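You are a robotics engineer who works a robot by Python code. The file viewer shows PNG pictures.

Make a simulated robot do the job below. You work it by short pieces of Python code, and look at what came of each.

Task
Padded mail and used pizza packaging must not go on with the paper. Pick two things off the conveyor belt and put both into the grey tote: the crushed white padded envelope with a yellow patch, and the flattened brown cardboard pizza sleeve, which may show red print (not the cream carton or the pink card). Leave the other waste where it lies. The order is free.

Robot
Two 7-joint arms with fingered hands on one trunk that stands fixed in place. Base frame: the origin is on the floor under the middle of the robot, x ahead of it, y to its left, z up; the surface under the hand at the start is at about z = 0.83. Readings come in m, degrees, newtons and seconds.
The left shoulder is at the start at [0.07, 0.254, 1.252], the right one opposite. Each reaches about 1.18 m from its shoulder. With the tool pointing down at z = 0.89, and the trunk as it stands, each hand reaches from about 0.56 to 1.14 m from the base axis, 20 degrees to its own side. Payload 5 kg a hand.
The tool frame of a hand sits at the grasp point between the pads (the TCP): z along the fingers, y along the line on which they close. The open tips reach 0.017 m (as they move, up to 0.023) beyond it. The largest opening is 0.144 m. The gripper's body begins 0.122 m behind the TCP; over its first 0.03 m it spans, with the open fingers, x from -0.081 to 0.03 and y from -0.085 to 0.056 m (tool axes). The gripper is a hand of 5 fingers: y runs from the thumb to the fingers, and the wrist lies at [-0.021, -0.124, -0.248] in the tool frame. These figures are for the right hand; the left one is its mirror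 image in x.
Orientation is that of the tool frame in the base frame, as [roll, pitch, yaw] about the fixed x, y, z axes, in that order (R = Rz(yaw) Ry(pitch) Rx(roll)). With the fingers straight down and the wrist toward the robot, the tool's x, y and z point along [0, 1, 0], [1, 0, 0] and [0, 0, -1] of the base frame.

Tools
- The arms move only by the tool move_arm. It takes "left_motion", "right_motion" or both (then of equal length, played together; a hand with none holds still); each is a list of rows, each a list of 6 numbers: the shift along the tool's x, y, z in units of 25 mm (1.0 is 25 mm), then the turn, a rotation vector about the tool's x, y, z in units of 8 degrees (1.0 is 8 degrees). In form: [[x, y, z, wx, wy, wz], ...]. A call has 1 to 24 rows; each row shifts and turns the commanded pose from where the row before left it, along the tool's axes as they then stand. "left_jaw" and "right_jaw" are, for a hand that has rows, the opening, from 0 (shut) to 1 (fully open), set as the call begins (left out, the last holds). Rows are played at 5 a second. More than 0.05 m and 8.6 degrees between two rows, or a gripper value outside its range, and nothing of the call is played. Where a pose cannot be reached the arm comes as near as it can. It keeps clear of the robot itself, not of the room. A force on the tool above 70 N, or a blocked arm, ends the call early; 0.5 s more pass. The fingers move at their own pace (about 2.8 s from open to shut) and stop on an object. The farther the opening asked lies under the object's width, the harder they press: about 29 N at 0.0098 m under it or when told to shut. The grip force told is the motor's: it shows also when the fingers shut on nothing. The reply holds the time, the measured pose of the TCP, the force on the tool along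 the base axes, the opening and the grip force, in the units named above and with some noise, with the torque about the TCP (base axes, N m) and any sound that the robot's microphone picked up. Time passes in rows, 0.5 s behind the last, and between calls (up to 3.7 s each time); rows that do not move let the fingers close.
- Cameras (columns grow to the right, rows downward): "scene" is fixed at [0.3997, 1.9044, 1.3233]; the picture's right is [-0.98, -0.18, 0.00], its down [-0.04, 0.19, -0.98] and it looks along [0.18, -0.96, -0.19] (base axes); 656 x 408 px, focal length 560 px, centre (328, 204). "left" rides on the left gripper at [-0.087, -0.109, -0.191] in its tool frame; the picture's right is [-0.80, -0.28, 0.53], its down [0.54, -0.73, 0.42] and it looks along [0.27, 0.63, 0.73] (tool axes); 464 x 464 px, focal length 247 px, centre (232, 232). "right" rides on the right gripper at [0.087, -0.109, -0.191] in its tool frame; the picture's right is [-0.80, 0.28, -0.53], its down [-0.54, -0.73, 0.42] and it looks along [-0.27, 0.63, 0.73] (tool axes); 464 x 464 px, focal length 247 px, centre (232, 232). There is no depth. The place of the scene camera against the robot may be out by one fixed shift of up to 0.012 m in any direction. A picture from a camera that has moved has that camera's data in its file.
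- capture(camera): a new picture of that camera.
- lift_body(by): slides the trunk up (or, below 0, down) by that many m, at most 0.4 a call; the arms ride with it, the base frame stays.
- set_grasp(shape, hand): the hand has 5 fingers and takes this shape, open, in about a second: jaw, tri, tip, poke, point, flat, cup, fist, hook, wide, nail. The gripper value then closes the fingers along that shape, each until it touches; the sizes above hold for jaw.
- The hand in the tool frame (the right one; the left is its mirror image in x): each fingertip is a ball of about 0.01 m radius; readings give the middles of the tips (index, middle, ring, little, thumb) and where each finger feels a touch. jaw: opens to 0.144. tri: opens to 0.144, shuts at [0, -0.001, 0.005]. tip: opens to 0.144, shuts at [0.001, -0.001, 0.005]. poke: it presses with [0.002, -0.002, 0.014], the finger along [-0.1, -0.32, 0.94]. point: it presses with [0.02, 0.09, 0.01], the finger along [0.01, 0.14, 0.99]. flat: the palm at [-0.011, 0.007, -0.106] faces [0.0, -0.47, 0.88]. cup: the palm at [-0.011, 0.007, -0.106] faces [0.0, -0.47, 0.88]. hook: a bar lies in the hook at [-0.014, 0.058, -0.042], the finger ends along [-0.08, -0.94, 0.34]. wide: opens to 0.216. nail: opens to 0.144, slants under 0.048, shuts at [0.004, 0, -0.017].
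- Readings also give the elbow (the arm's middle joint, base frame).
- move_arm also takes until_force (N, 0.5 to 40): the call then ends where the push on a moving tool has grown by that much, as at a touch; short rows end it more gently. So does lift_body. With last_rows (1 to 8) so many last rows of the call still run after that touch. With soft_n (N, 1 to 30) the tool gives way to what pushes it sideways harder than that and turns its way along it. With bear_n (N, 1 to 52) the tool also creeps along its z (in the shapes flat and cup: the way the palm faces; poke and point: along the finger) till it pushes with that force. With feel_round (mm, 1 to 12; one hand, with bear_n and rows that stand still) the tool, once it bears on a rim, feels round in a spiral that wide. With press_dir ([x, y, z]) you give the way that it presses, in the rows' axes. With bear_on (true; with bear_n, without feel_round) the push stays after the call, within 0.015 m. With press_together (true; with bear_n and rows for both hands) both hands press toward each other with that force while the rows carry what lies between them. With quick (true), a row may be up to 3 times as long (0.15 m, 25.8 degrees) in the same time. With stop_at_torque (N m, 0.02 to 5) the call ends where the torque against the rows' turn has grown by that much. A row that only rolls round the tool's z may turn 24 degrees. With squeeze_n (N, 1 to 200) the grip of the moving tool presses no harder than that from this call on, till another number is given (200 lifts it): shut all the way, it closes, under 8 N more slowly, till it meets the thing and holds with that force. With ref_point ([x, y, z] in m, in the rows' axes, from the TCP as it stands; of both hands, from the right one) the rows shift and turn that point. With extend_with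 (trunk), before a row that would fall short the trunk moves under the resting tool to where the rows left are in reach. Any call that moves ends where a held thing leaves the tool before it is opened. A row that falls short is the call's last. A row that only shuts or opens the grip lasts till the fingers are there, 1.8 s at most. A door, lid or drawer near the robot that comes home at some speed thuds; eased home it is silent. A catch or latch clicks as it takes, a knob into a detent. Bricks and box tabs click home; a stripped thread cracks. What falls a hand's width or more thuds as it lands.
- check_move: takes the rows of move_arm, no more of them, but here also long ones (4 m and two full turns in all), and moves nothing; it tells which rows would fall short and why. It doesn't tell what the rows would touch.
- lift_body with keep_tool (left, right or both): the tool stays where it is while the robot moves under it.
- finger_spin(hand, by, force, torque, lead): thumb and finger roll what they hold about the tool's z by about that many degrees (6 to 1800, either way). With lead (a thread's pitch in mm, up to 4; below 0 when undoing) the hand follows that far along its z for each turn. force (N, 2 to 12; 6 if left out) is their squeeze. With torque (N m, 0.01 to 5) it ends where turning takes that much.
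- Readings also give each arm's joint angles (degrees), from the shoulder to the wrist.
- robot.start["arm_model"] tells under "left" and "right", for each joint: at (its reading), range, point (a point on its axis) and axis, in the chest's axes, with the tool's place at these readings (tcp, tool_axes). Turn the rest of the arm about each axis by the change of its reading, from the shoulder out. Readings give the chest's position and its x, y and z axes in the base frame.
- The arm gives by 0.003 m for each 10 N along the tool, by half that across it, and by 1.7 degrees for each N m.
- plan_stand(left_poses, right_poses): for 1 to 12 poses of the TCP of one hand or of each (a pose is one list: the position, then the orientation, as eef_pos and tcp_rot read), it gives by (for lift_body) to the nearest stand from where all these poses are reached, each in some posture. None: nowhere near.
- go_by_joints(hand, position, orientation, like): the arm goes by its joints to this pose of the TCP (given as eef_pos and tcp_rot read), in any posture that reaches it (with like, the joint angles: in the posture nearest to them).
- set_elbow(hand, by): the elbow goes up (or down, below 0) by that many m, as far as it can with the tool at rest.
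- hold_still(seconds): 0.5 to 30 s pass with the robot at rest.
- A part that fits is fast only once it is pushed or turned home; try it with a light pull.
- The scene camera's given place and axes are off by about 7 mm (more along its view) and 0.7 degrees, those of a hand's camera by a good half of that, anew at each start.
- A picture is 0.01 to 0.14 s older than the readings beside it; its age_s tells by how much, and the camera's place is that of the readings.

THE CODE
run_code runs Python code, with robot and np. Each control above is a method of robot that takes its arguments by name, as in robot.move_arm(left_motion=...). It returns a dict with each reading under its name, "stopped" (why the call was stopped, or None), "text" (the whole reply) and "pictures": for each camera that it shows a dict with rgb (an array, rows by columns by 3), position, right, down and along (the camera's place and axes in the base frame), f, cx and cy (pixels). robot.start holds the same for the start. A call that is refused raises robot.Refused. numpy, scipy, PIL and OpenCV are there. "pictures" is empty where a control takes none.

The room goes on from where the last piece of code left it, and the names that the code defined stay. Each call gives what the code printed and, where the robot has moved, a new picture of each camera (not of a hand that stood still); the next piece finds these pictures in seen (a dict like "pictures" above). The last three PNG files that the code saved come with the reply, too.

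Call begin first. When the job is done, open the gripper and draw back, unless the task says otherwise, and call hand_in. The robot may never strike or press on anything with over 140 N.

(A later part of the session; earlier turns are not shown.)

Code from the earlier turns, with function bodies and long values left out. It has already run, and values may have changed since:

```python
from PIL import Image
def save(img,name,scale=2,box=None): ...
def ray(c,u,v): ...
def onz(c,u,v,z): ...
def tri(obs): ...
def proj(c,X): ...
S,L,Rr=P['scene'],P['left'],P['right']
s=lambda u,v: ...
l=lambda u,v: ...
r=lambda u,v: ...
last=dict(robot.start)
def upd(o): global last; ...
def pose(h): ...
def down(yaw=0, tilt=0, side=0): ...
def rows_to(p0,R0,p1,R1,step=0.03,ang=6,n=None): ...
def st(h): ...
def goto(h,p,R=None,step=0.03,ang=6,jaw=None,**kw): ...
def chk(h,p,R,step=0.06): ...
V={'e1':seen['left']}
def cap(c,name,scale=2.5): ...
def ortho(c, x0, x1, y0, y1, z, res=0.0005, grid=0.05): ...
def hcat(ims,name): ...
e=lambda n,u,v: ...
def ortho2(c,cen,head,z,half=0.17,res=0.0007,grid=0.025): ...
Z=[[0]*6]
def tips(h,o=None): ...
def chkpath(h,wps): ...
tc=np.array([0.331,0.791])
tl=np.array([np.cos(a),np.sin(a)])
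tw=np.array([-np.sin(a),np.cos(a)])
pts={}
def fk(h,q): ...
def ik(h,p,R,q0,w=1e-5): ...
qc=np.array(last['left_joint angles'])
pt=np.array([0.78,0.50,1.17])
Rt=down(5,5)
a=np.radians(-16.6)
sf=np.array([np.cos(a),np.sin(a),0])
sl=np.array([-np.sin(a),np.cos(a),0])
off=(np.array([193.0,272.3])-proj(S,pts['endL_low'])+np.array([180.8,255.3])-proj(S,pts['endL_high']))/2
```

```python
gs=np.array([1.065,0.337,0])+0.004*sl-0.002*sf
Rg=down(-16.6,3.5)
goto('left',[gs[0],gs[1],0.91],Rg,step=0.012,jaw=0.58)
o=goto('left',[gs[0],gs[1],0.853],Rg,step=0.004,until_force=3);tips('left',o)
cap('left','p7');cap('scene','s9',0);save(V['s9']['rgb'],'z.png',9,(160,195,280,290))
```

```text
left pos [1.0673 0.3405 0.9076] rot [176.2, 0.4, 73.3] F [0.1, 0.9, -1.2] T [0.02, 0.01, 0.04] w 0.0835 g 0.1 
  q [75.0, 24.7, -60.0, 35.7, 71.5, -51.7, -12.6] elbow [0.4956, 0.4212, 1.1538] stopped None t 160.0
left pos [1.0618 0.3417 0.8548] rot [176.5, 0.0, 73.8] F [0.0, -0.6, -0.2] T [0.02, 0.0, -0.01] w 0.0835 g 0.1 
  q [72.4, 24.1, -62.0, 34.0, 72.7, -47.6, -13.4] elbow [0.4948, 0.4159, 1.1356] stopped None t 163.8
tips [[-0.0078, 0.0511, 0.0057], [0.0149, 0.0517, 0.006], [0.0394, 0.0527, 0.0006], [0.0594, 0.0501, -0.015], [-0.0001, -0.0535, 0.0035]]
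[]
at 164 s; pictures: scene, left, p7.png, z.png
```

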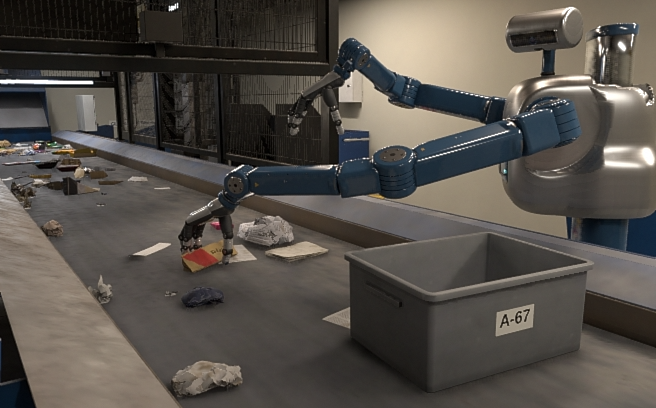

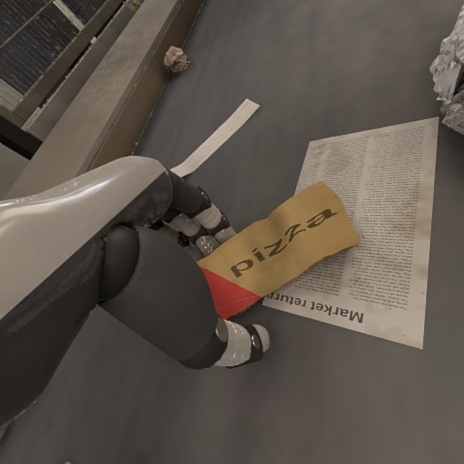

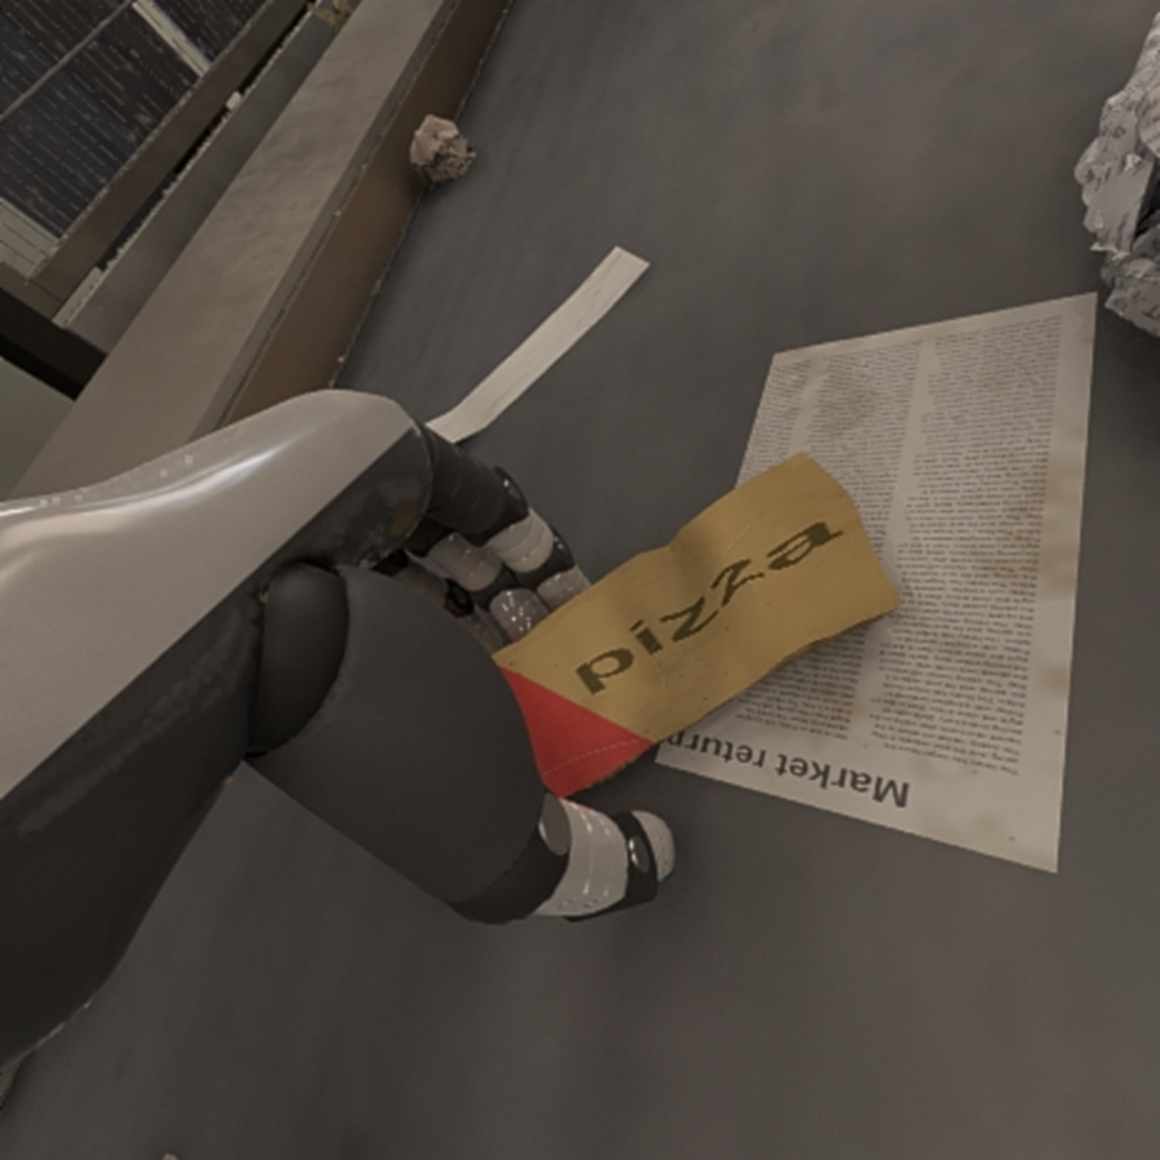

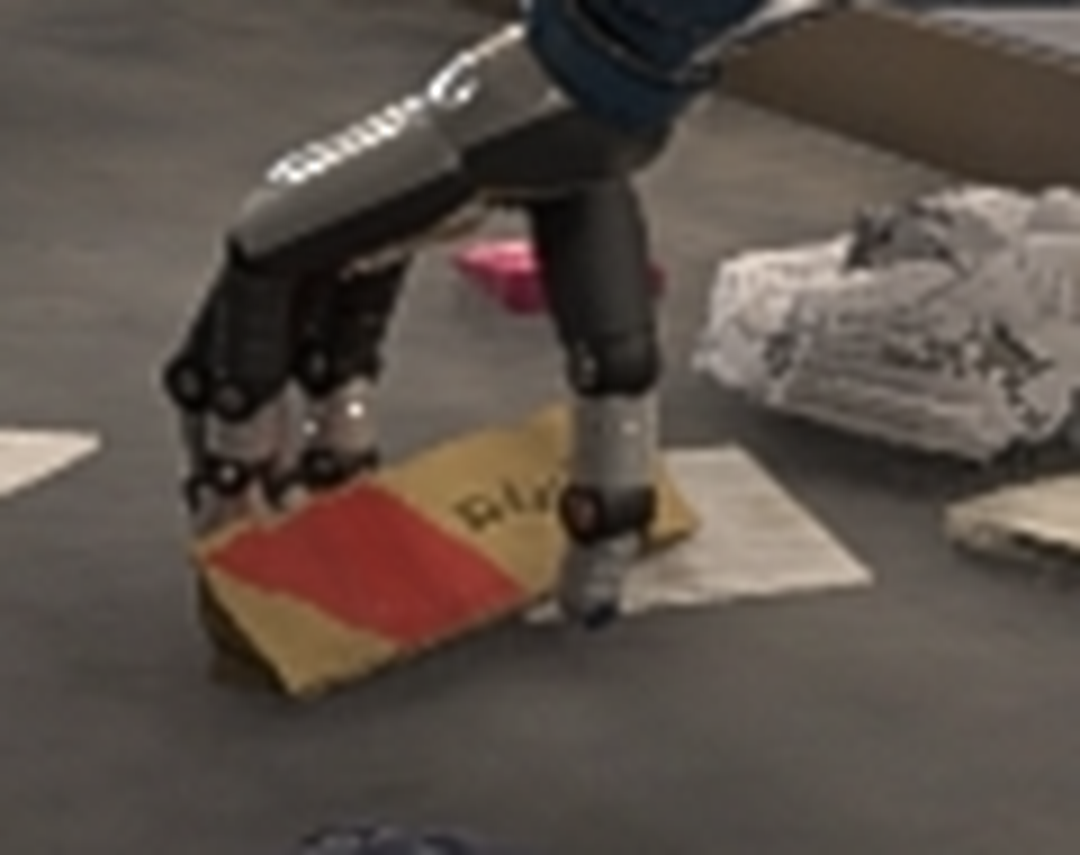

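```python
o=goto('left',[gs[0],gs[1],0.8505],Rg,step=0.002,until_force=3);tips('left',o)
o=upd(robot.move_arm(left_motion=Z*14,left_jaw=0.0,squeeze_n=6));st('left');tips('left',o)
cap('left','p8');cap('scene','s9',0);save(V['s9']['rgb'],'z.png',9,(160,195,280,290))
```

```text
left pos [1.0642 0.3416 0.8509] rot [176.7, 0.1, 73.2] F [0.2, 0.1, -0.8] T [0.01, -0.01, 0.03] w 0.0835 g 0.1 
  q [72.5, 23.1, -61.3, 31.6, 73.7, -47.5, -15.9] elbow [0.4964, 0.4098, 1.1344] stopped None t 164.7
tips [[-0.0078, 0.0511, 0.0057], [0.0149, 0.0517, 0.006], [0.0394, 0.0527, 0.0006], [0.0594, 0.0501, -0.015], [-0.0001, -0.0535, 0.0035]]
[]
left pos [1.0639 0.342  0.8507] rot [176.7, 0.1, 73.2] F [0.0, 0.3, 2.3] T [0.04, 0.03, -0.07] w 0.0131 g 5.5 
  q [72.7, 22.8, -61.4, 31.2, 73.7, -47.5, -16.1] elbow [0.498, 0.4055, 1.1355] stopped None t 169.4
tips [[-0.0078, 0.0114, 0.0065], [0.0151, 0.0079, 0.0068], [0.0391, 0.0052, 0.0009], [0.061, 0.0552, -0.0158], [-0.0013, -0.0308, 0.0053]]
['left_mean force: [0.18, -0.06, 1.0]', 'right_mean force: [0.06, -0.04, 0.11]']
at 171 s; pictures: scene, left, p8.png, z.png
```

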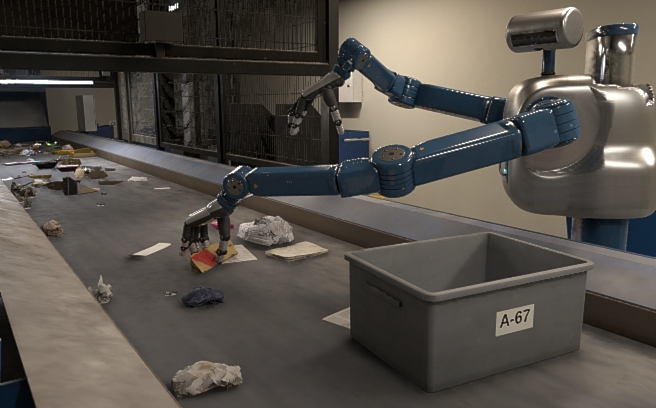

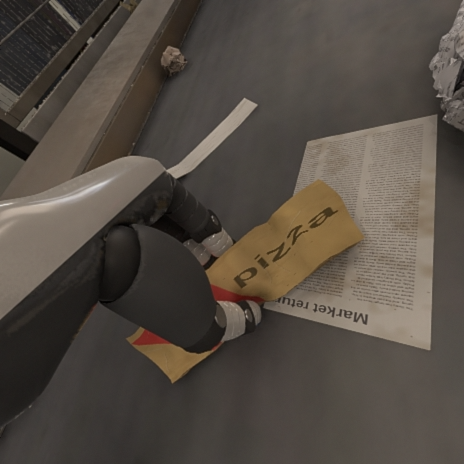

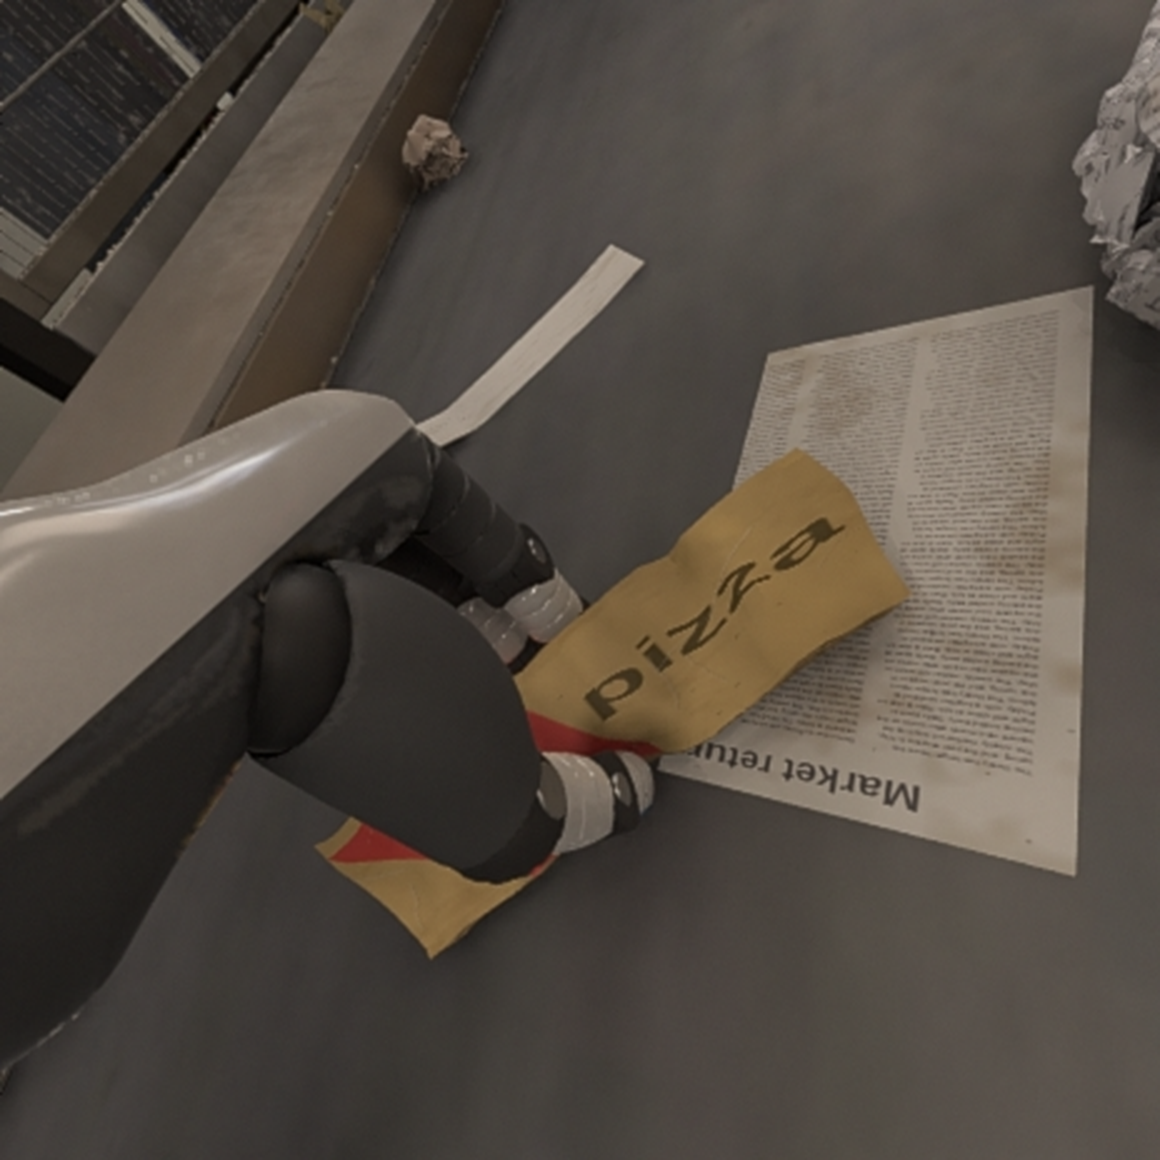

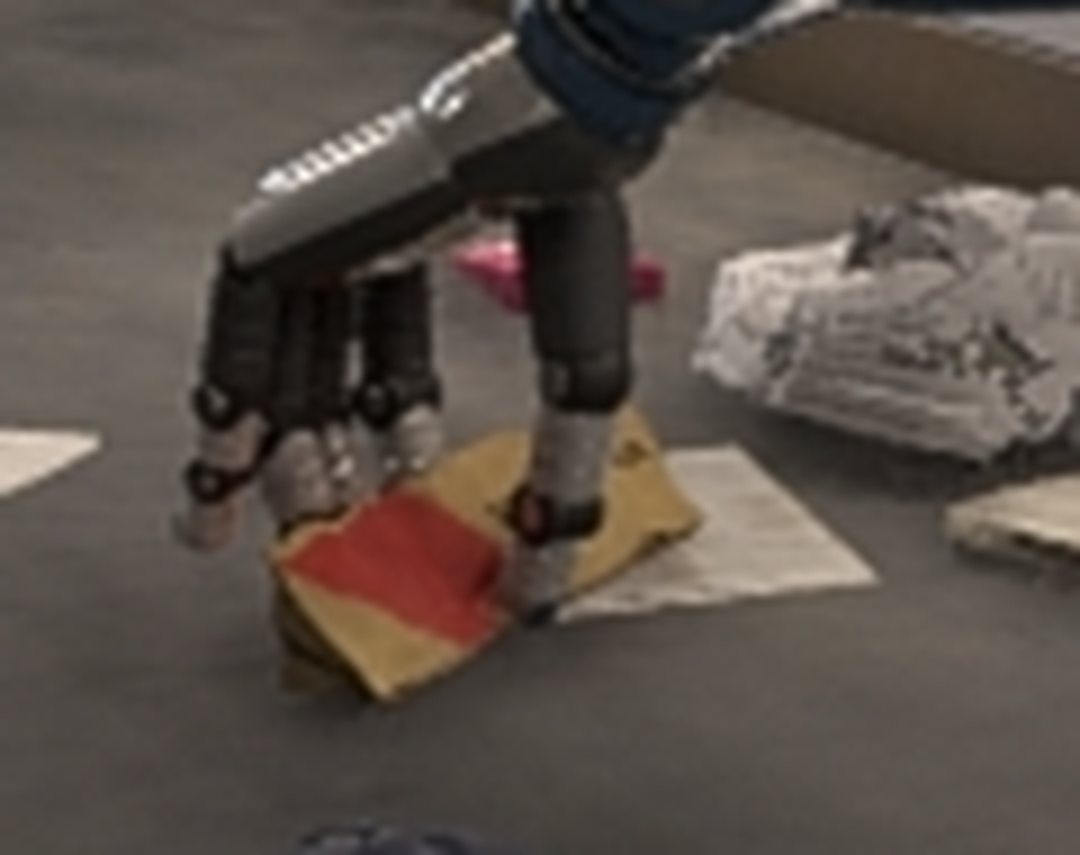

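```python
o=goto('left',[gs[0]-0.001,gs[1],0.88],Rg,step=0.004);tips('left',o)
cap('left','p9');cap('scene','s9',0);save(V['s9']['rgb'],'z.png',9,(160,195,280,290))
```

```text
left pos [1.0638 0.3397 0.8808] rot [176.6, 0.0, 73.3] F [-0.4, -0.3, -0.2] T [0.01, -0.05, -0.04] w 0.013 g 6.5 
  q [73.7, 24.4, -61.3, 34.8, 72.4, -49.7, -13.3] elbow [0.4966, 0.4193, 1.1462] stopped None t 172.5
tips [[-0.0078, 0.0114, 0.0065], [0.0151, 0.0079, 0.0068], [0.0391, 0.0052, 0.0009], [0.061, 0.0552, -0.0158], [-0.0013, -0.0308, 0.0053]]
[]
at 172 s; pictures: scene, left, p9.png, z.png
```

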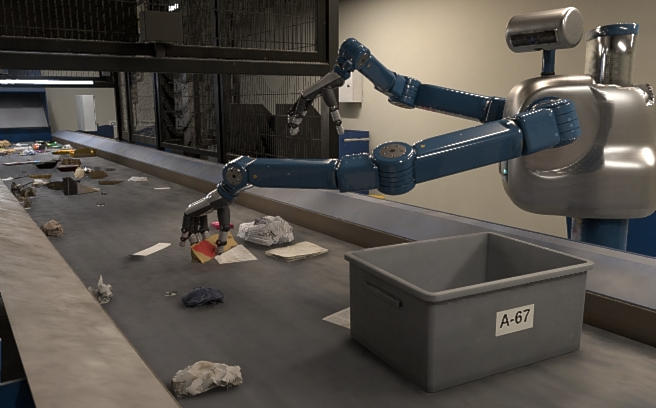

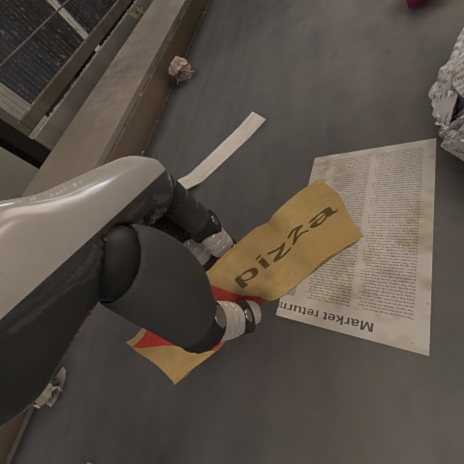

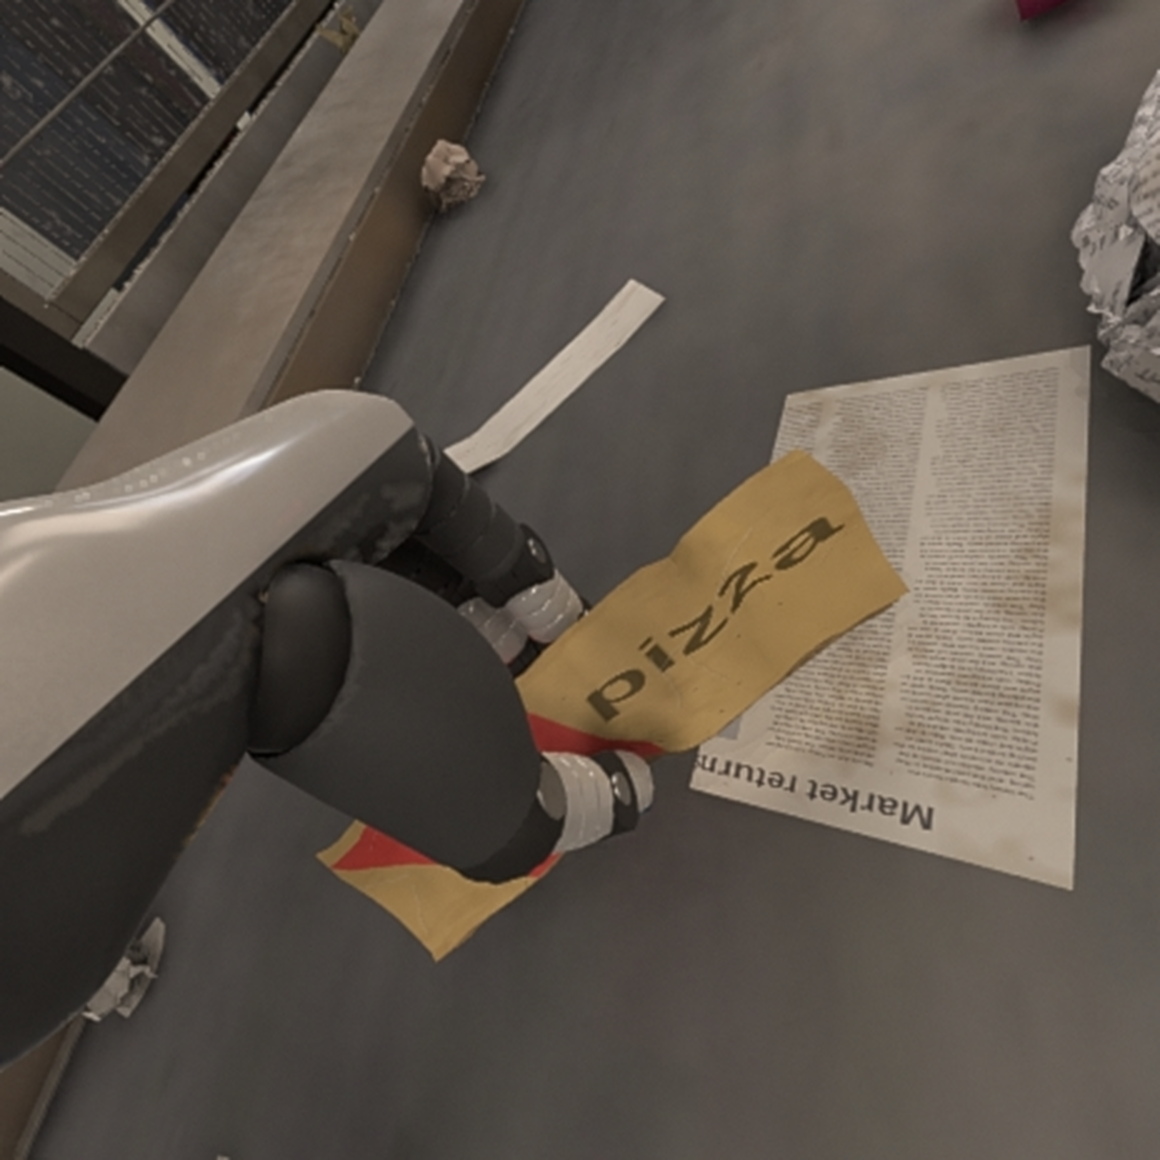

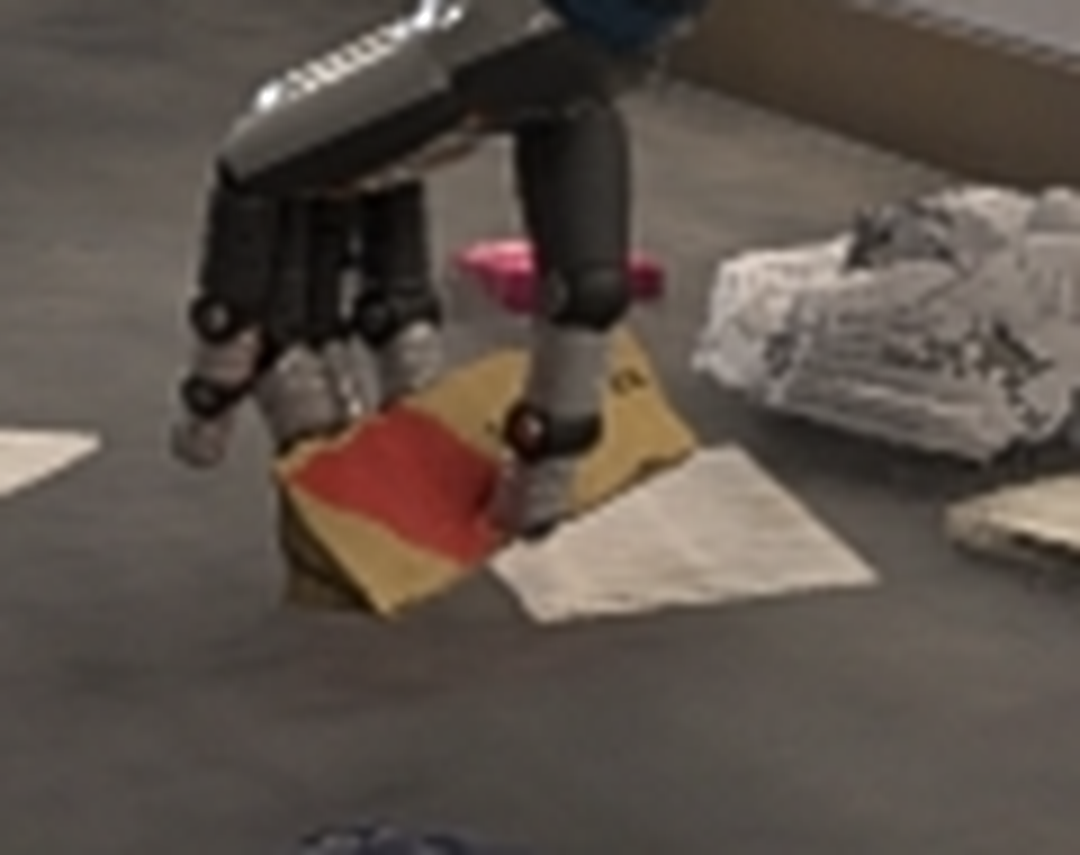

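```python
o=goto('left',[1.04,0.35,0.98],Rg,step=0.012)
o=goto('left',[0.92,0.45,1.12],down(5,3),step=0.018,ang=3);tips('left',o)
hcat([ortho2(V['t2'],tc,37.5,z,half=0.25,res=0.001) for z in (0.835,0.86,1.0)],'o.png')
```

```text
left pos [1.0373 0.3512 0.9801] rot [176.1, -0.3, 73.3] F [-0.2, -0.1, -0.5] T [-0.02, 0.0, -0.03] w 0.0131 g 5.4 
  q [77.0, 32.4, -62.3, 50.4, 70.2, -57.2, -3.7] elbow [0.4728, 0.48, 1.1756] stopped None t 174.7
left pos [0.9211 0.4486 1.1209] rot [177.5, 0.2, 95.2] F [-0.6, -0.2, 0.1] T [0.04, -0.02, 0.01] w 0.013 g 5.8 
  q [82.7, 50.6, -63.1, 78.1, 61.2, -74.7, 29.2] elbow [0.3902, 0.5943, 1.229] stopped None t 178.4
tips [[-0.0088, 0.0107, 0.0056], [0.0151, 0.0079, 0.0068], [0.0391, 0.0052, 0.0009], [0.061, 0.0552, -0.0158], [-0.0002, -0.0304, 0.0057]]
[]
at 178 s; pictures: scene, left, o.png
```

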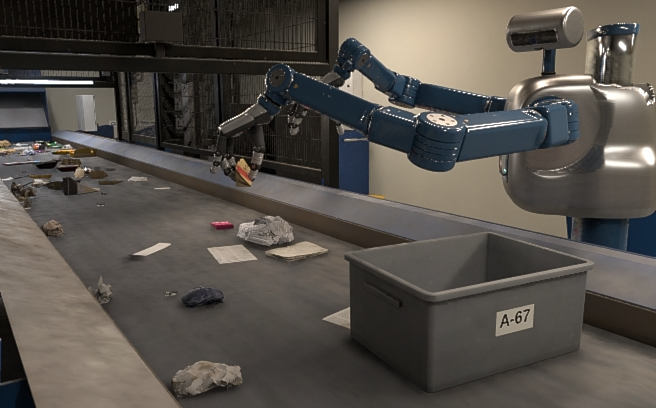

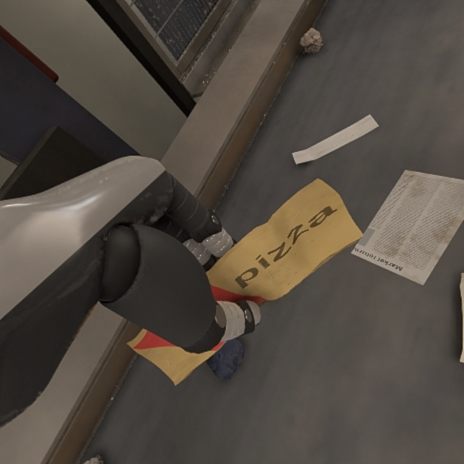

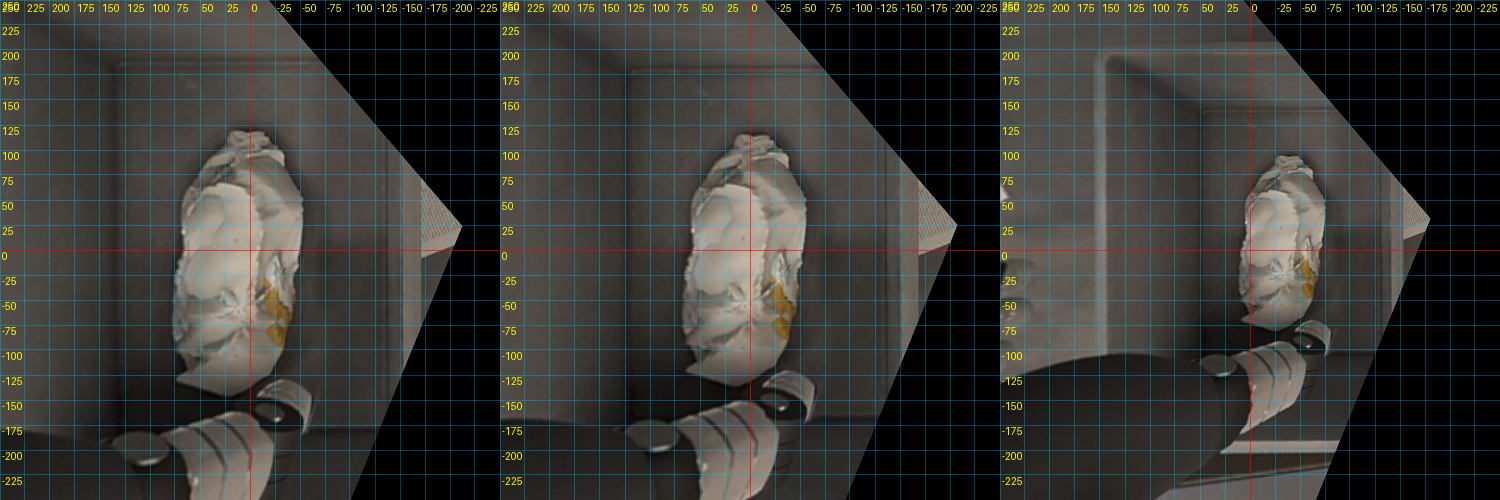

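```python
d2=tc+0.035*tl-0.065*tw;print(d2)
chkpath('left',[([0.68,0.68,1.12],down(50)),([d2[0],d2[1],1.11],down(120,-5)),([d2[0],d2[1],0.89],down(120,-15))])
o=goto('left',[0.68,0.68,1.12],down(50),step=0.02,ang=3);tips('left',o)
```

```text
[0.39833686 0.76073868]
every row is in reach
left fingertips at the last pose, as now bent (base frame): [[0.403, 0.773, 0.879], [0.382, 0.758, 0.88], [0.363, 0.746, 0.885], [0.318, 0.78, 0.889], [0.415, 0.734, 0.891]]
left pos [0.681 0.679 1.12 ] rot [179.8, 0.1, 139.8] F [-0.2, 0.0, -0.2] T [0.0, 0.03, 0.01] w 0.0131 g 5.7 
  q [74.8, 80.6, -58.4, 102.2, 56.0, -91.9, 65.1] elbow [0.1774, 0.7082, 1.2486] stopped None t 182.4
tips [[-0.0088, 0.0107, 0.0056], [0.0165, 0.0067, 0.0066], [0.0391, 0.0052, 0.0009], [0.061, 0.0552, -0.0158], [-0.0002, -0.0304, 0.0057]]
[]
at 182 s; pictures: scene, left
```

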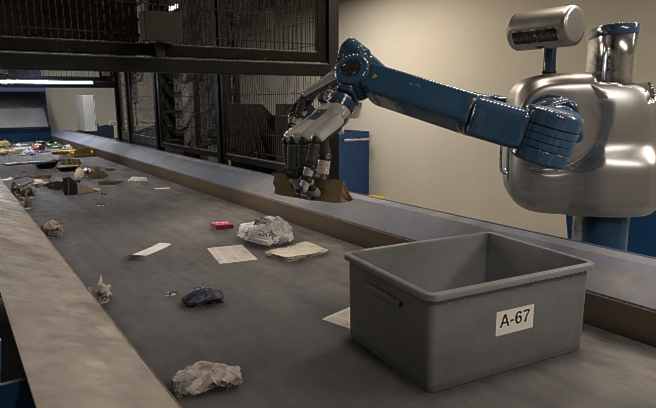

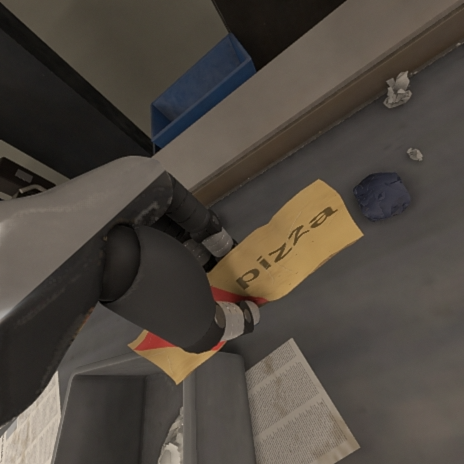

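```python
d2=tc+0.025*tl-0.06*tw
o=goto('left',[d2[0],d2[1],1.09],down(120,-8),step=0.018,ang=3);tips('left',o)
cap('left','t3',0)
# sleeve corners in the tool frame, from the hand picture (assuming their height under the TCP)
p,R=pose('left')
for nm,uv,zt_ in [('R low',(363,236),0.014),('R high',(319,180),-0.03),('L low',(176,385),0.014),('L high',(128,344),-0.03)]:
    c0,dd=ray(V['t3'],*uv);c0=R.inv().apply(c0-p);dd=R.inv().apply(dd);X=c0+dd*(zt_-c0[2])/dd[2];W=R.apply(X)+p
    print(nm,X.round(3),'along',round((W[:2]-tc)@tl,3),'across',round((W[:2]-tc)@tw,3),'z',round(W[2],3))
```

```text
left pos [0.3871 0.7583 1.0884] rot [-172.0, 0.0, -150.0] F [-0.6, 0.9, -0.2] T [-0.02, 0.0, 0.01] w 0.013 g 6.1 
  q [62.0, 108.1, -56.4, 115.3, 76.9, -110.2, 125.3] elbow [-0.022, 0.707, 1.3304] stopped None t 187.7
tips [[-0.0088, 0.0107, 0.0056], [0.0157, 0.007, 0.0051], [0.039, 0.0034, 0.001], [0.061, 0.0552, -0.0158], [0.0001, -0.0296, 0.0044]]
[]
R low [-0.116 -0.016  0.014] along 0.137 across -0.093 z 1.077
R high [-0.111  0.023 -0.03 ] along 0.138 across -0.048 z 1.115
L low [ 0.098 -0.052  0.014] along -0.08 across -0.1 z 1.082
L high [ 0.109 -0.013 -0.03 ] along -0.085 across -0.054 z 1.12
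at 188 s; pictures: scene, left
```

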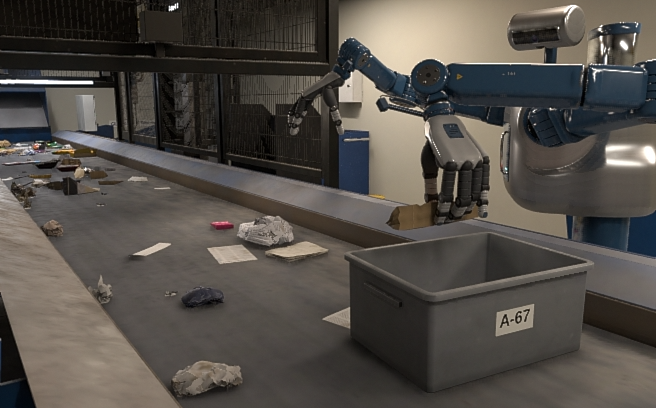

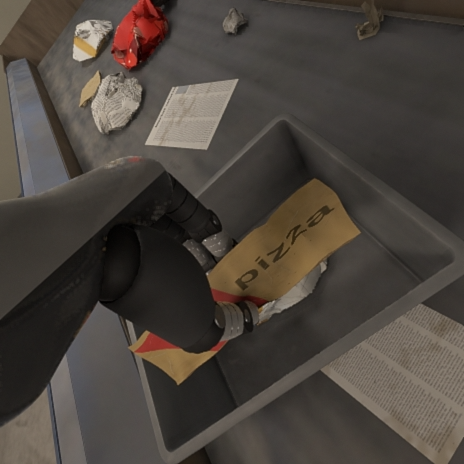

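```python
o=upd(robot.set_elbow(hand='left',by=0.12));st('left')
Rp=down(120,-13)
o=goto('left',[d2[0],d2[1],1.04],Rp,step=0.012,ang=2)
o=goto('left',[d2[0],d2[1],0.925],Rp,step=0.005,until_force=3);tips('left',o)
```

```text
left pos [0.3868 0.7579 1.0888] rot [-172.1, -0.1, -150.1] F [-0.5, -0.7, -0.2] T [0.04, -0.02, 0.02] w 0.0128 g 5.8 
  q [32.0, 119.1, -40.1, 115.2, 87.1, -93.5, 127.6] elbow [-0.0175, 0.6775, 1.4471] stopped None t 190.1
left pos [0.3868 0.759  1.0394] rot [-166.8, 0.5, -149.7] F [-0.4, -0.5, -0.5] T [0.06, -0.07, 0.01] w 0.0128 g 6.0 
  q [34.5, 118.3, -47.5, 114.9, 87.5, -85.7, 127.7] elbow [-0.0236, 0.6779, 1.4349] stopped None t 191.5
left pos [0.3872 0.7593 0.9234] rot [-167.0, -0.2, -149.7] F [0.1, -0.7, -0.2] T [-0.02, 0.03, -0.02] w 0.0128 g 6.3 
  q [30.4, 112.3, -55.2, 114.4, 80.0, -77.5, 133.7] elbow [0.009, 0.6988, 1.3988] stopped None t 196.5
tips [[-0.0088, 0.0107, 0.0056], [0.0157, 0.007, 0.0051], [0.039, 0.0034, 0.001], [0.061, 0.0552, -0.0158], [0.0001, -0.0296, 0.0044]]
[]
at 196 s; pictures: scene, left
```

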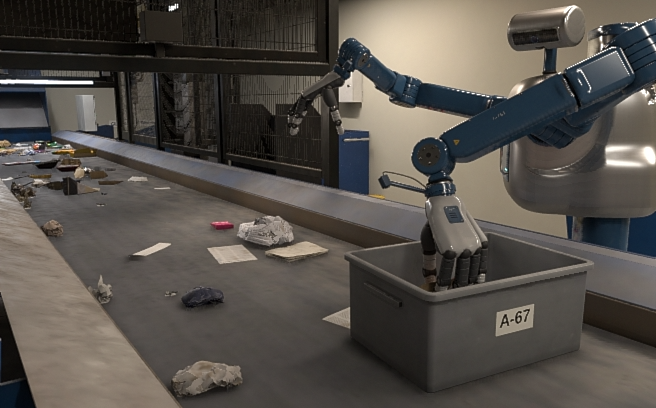

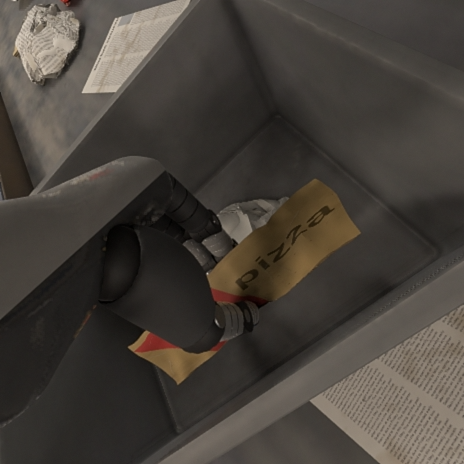

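```python
d3=d2-0.008*tw
o=goto('left',[d3[0],d3[1],0.872],Rp,step=0.003,until_force=2);tips('left',o)
```

```text
left pos [0.3928 0.753  0.8732] rot [-167.3, 0.2, -150.3] F [0.4, -0.7, 0.1] T [0.05, 0.05, 0.05] w 0.0128 g 6.0 
  q [28.1, 108.2, -57.2, 113.8, 75.3, -75.0, 137.3] elbow [0.0332, 0.7091, 1.3722] stopped None t 201.2
tips [[-0.0088, 0.0107, 0.0056], [0.0157, 0.007, 0.0051], [0.039, 0.0034, 0.001], [0.061, 0.0552, -0.0158], [0.0001, -0.0296, 0.0044]]
[]
at 201 s; pictures: scene, left
```

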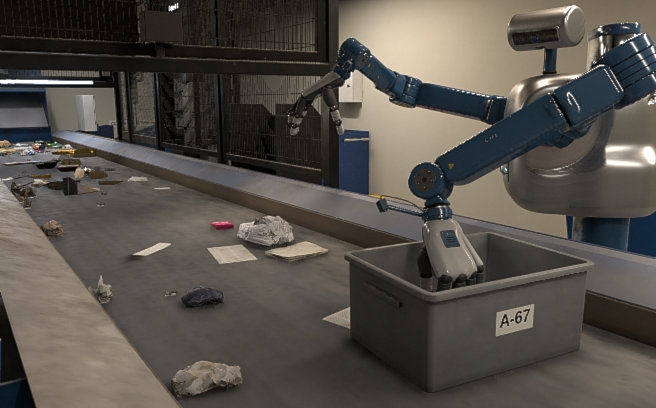

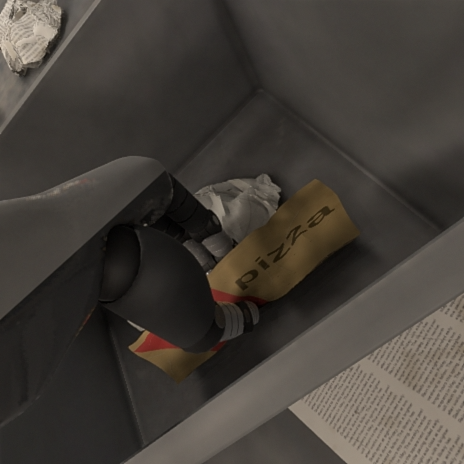

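```python
o=goto('left',[d3[0],d3[1],0.860],Rp,step=0.002,until_force=2);tips('left',o)
o=upd(robot.move_arm(left_motion=Z*8,left_jaw=0.45));st('left');tips('left',o)
```

```text
left pos [0.392  0.7524 0.8604] rot [-166.9, -0.2, -150.1] F [0.4, -0.6, 1.7] T [0.04, 0.14, 0.02] w 0.0128 g 6.0 
  q [27.6, 107.4, -57.9, 113.0, 74.9, -74.1, 137.4] elbow [0.038, 0.7087, 1.3625] stopped None t 203.3
tips [[-0.0088, 0.0107, 0.0056], [0.0165, 0.0058, 0.0049], [0.039, 0.0034, 0.001], [0.061, 0.0552, -0.0158], [0.0001, -0.0296, 0.0044]]
[]
left pos [0.3917 0.7533 0.8599] rot [-167.0, 0.0, -150.3] F [0.0, -0.6, 4.2] T [0.11, 0.07, -0.06] w 0.0648 g 0.0 
  q [27.6, 107.4, -57.9, 113.2, 74.7, -74.0, 137.5] elbow [0.038, 0.7087, 1.3625] stopped None t 206.3
tips [[-0.0072, 0.0416, 0.0055], [0.016, 0.0414, 0.0051], [0.0394, 0.0421, 0.0007], [0.0596, 0.0463, -0.0167], [0.0, -0.0443, 0.0038]]
['left_mean force: [0.35, -0.65, 3.16]', 'left_touch: [[-0.014, 0.0436, 0.0166], -, -, -, -]', 'right_mean force: [0.12, -0.17, 0.14]']
at 207 s; pictures: scene, left
```

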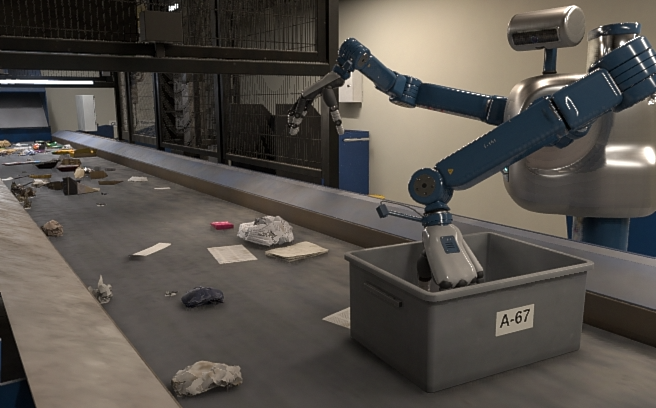

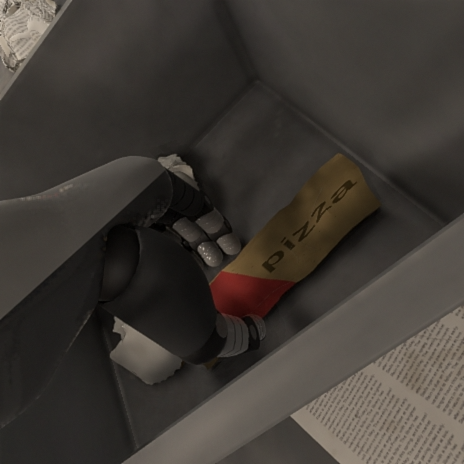

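```python
o=goto('left',[d3[0],d3[1],0.93],Rp,step=0.004);tips('left',o)
cap('left','t4')
```

```text
left pos [0.3929 0.7513 0.931 ] rot [-166.8, -0.1, -149.8] F [0.5, -0.3, -1.3] T [0.03, 0.0, 0.0] w 0.0649 g 0.0 
  q [30.0, 111.9, -53.8, 114.9, 80.3, -78.5, 134.3] elbow [0.0158, 0.7019, 1.395] stopped None t 210.5
tips [[-0.0083, 0.0428, 0.0058], [0.016, 0.0414, 0.0051], [0.0385, 0.0438, -0.0005], [0.0604, 0.0459, -0.018], [0.0, -0.0443, 0.0038]]
[]
at 211 s; pictures: scene, left, t4.png
```

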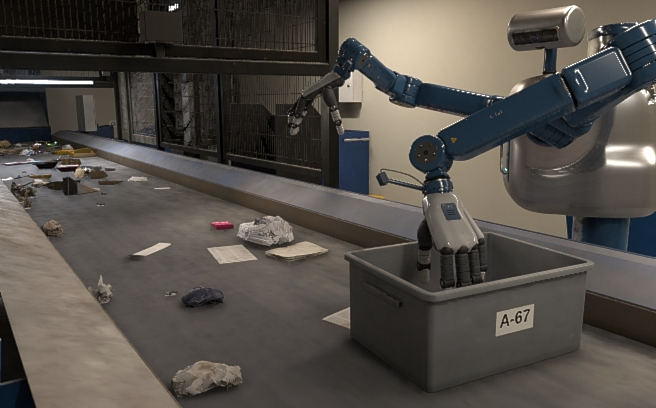

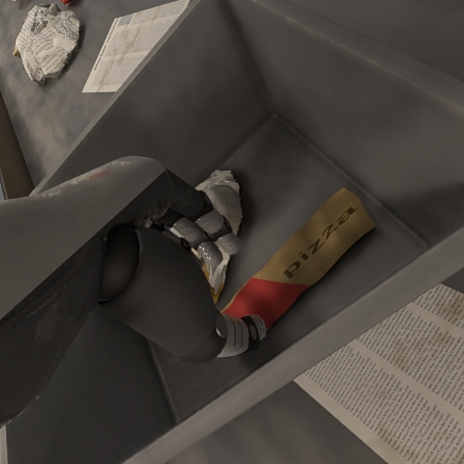

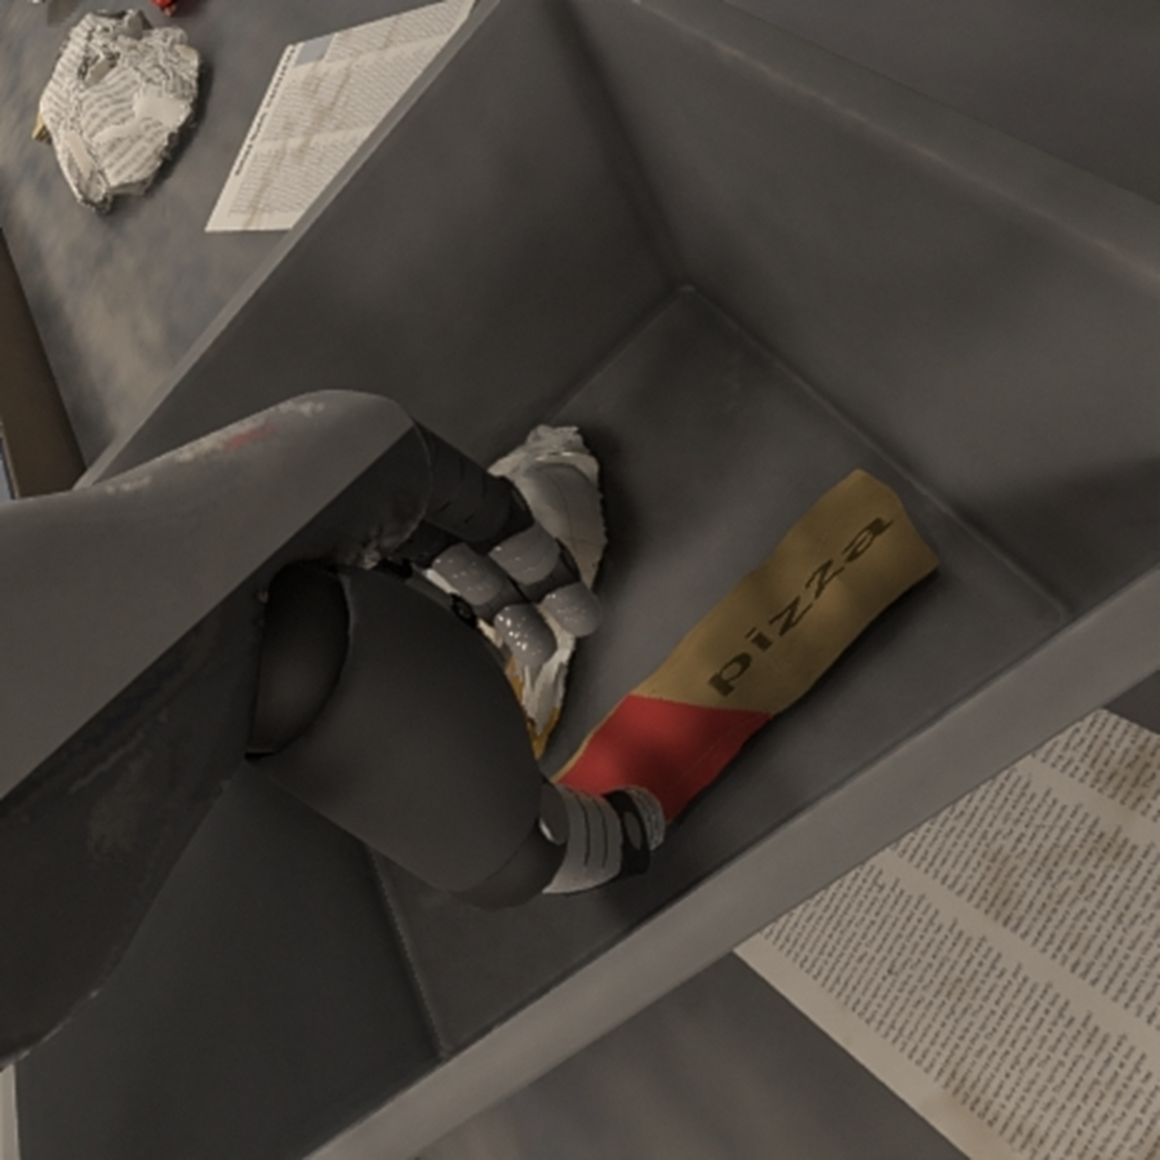

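```python
o=goto('left',[d3[0]-0.005,d3[1]+0.007,1.10],down(118,-8),step=0.012)
o=goto('left',[0.29,0.84,1.16],down(112,0),step=0.02,ang=3,jaw=1.0)
cap('left','t5')
o=goto('left',[0.50,0.60,1.26],down(40,0),step=0.025,ang=4)
upd(robot.hold_still(seconds=2))
cap('scene','sE',0)
A=Image.fromarray(S['rgb']).crop((30,190,620,408));B=Image.fromarray(V['sE']['rgb']).crop((30,190,620,408))
im=Image.new('RGB',(590,436));im.paste(A,(0,0));im.paste(B,(0,218));im.resize((1475,1090),Image.LANCZOS).save('cmp.png')
print('newspaper corners before/after')
print(onz(V['p7'],1057/2.5,871/2.5,0.831),onz(V['p9'],1073/2.5,889/2.5,0.831))
print(onz(V['p7'],774/2.5,353/2.5,0.831),onz(V['p9'],787/2.5,395/2.5,0.831))
```

```text
left pos [0.3856 0.7606 1.0989] rot [-171.7, 0.0, -151.7] F [0.0, -0.1, 0.2] T [-0.02, 0.01, -0.01] w 0.0649 g 0.1 
  q [33.5, 119.2, -40.1, 115.1, 87.0, -93.8, 125.3] elbow [-0.0234, 0.6728, 1.4455] stopped None t 214.2
left pos [0.2919 0.8383 1.1615] rot [179.9, 0.1, -158.3] F [0.2, 0.7, -0.5] T [-0.04, 0.0, -0.01] w 0.1366 g 0.1 
  q [40.7, 132.1, -49.1, 115.2, 82.0, -87.7, 108.3] elbow [-0.1054, 0.6206, 1.4894] stopped None t 216.1
left pos [0.5015 0.5998 1.2595] rot [-179.8, -0.2, 130.1] F [0.2, 0.0, 0.3] T [-0.01, -0.01, -0.02] w 0.1366 g 0.0 
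  q [34.2, 117.1, -13.0, 122.6, 88.6, -80.2, 64.2] elbow [-0.0167, 0.6756, 1.4406] stopped None t 221.8
newspaper corners before/after
[0.94106876 0.27156304 0.831     ] [0.93891393 0.27039266 0.831     ]
[1.15275329 0.16788299 0.831     ] [1.15096206 0.17015705 0.831     ]
at 225 s; pictures: scene, left, t5.png, cmp.png
```

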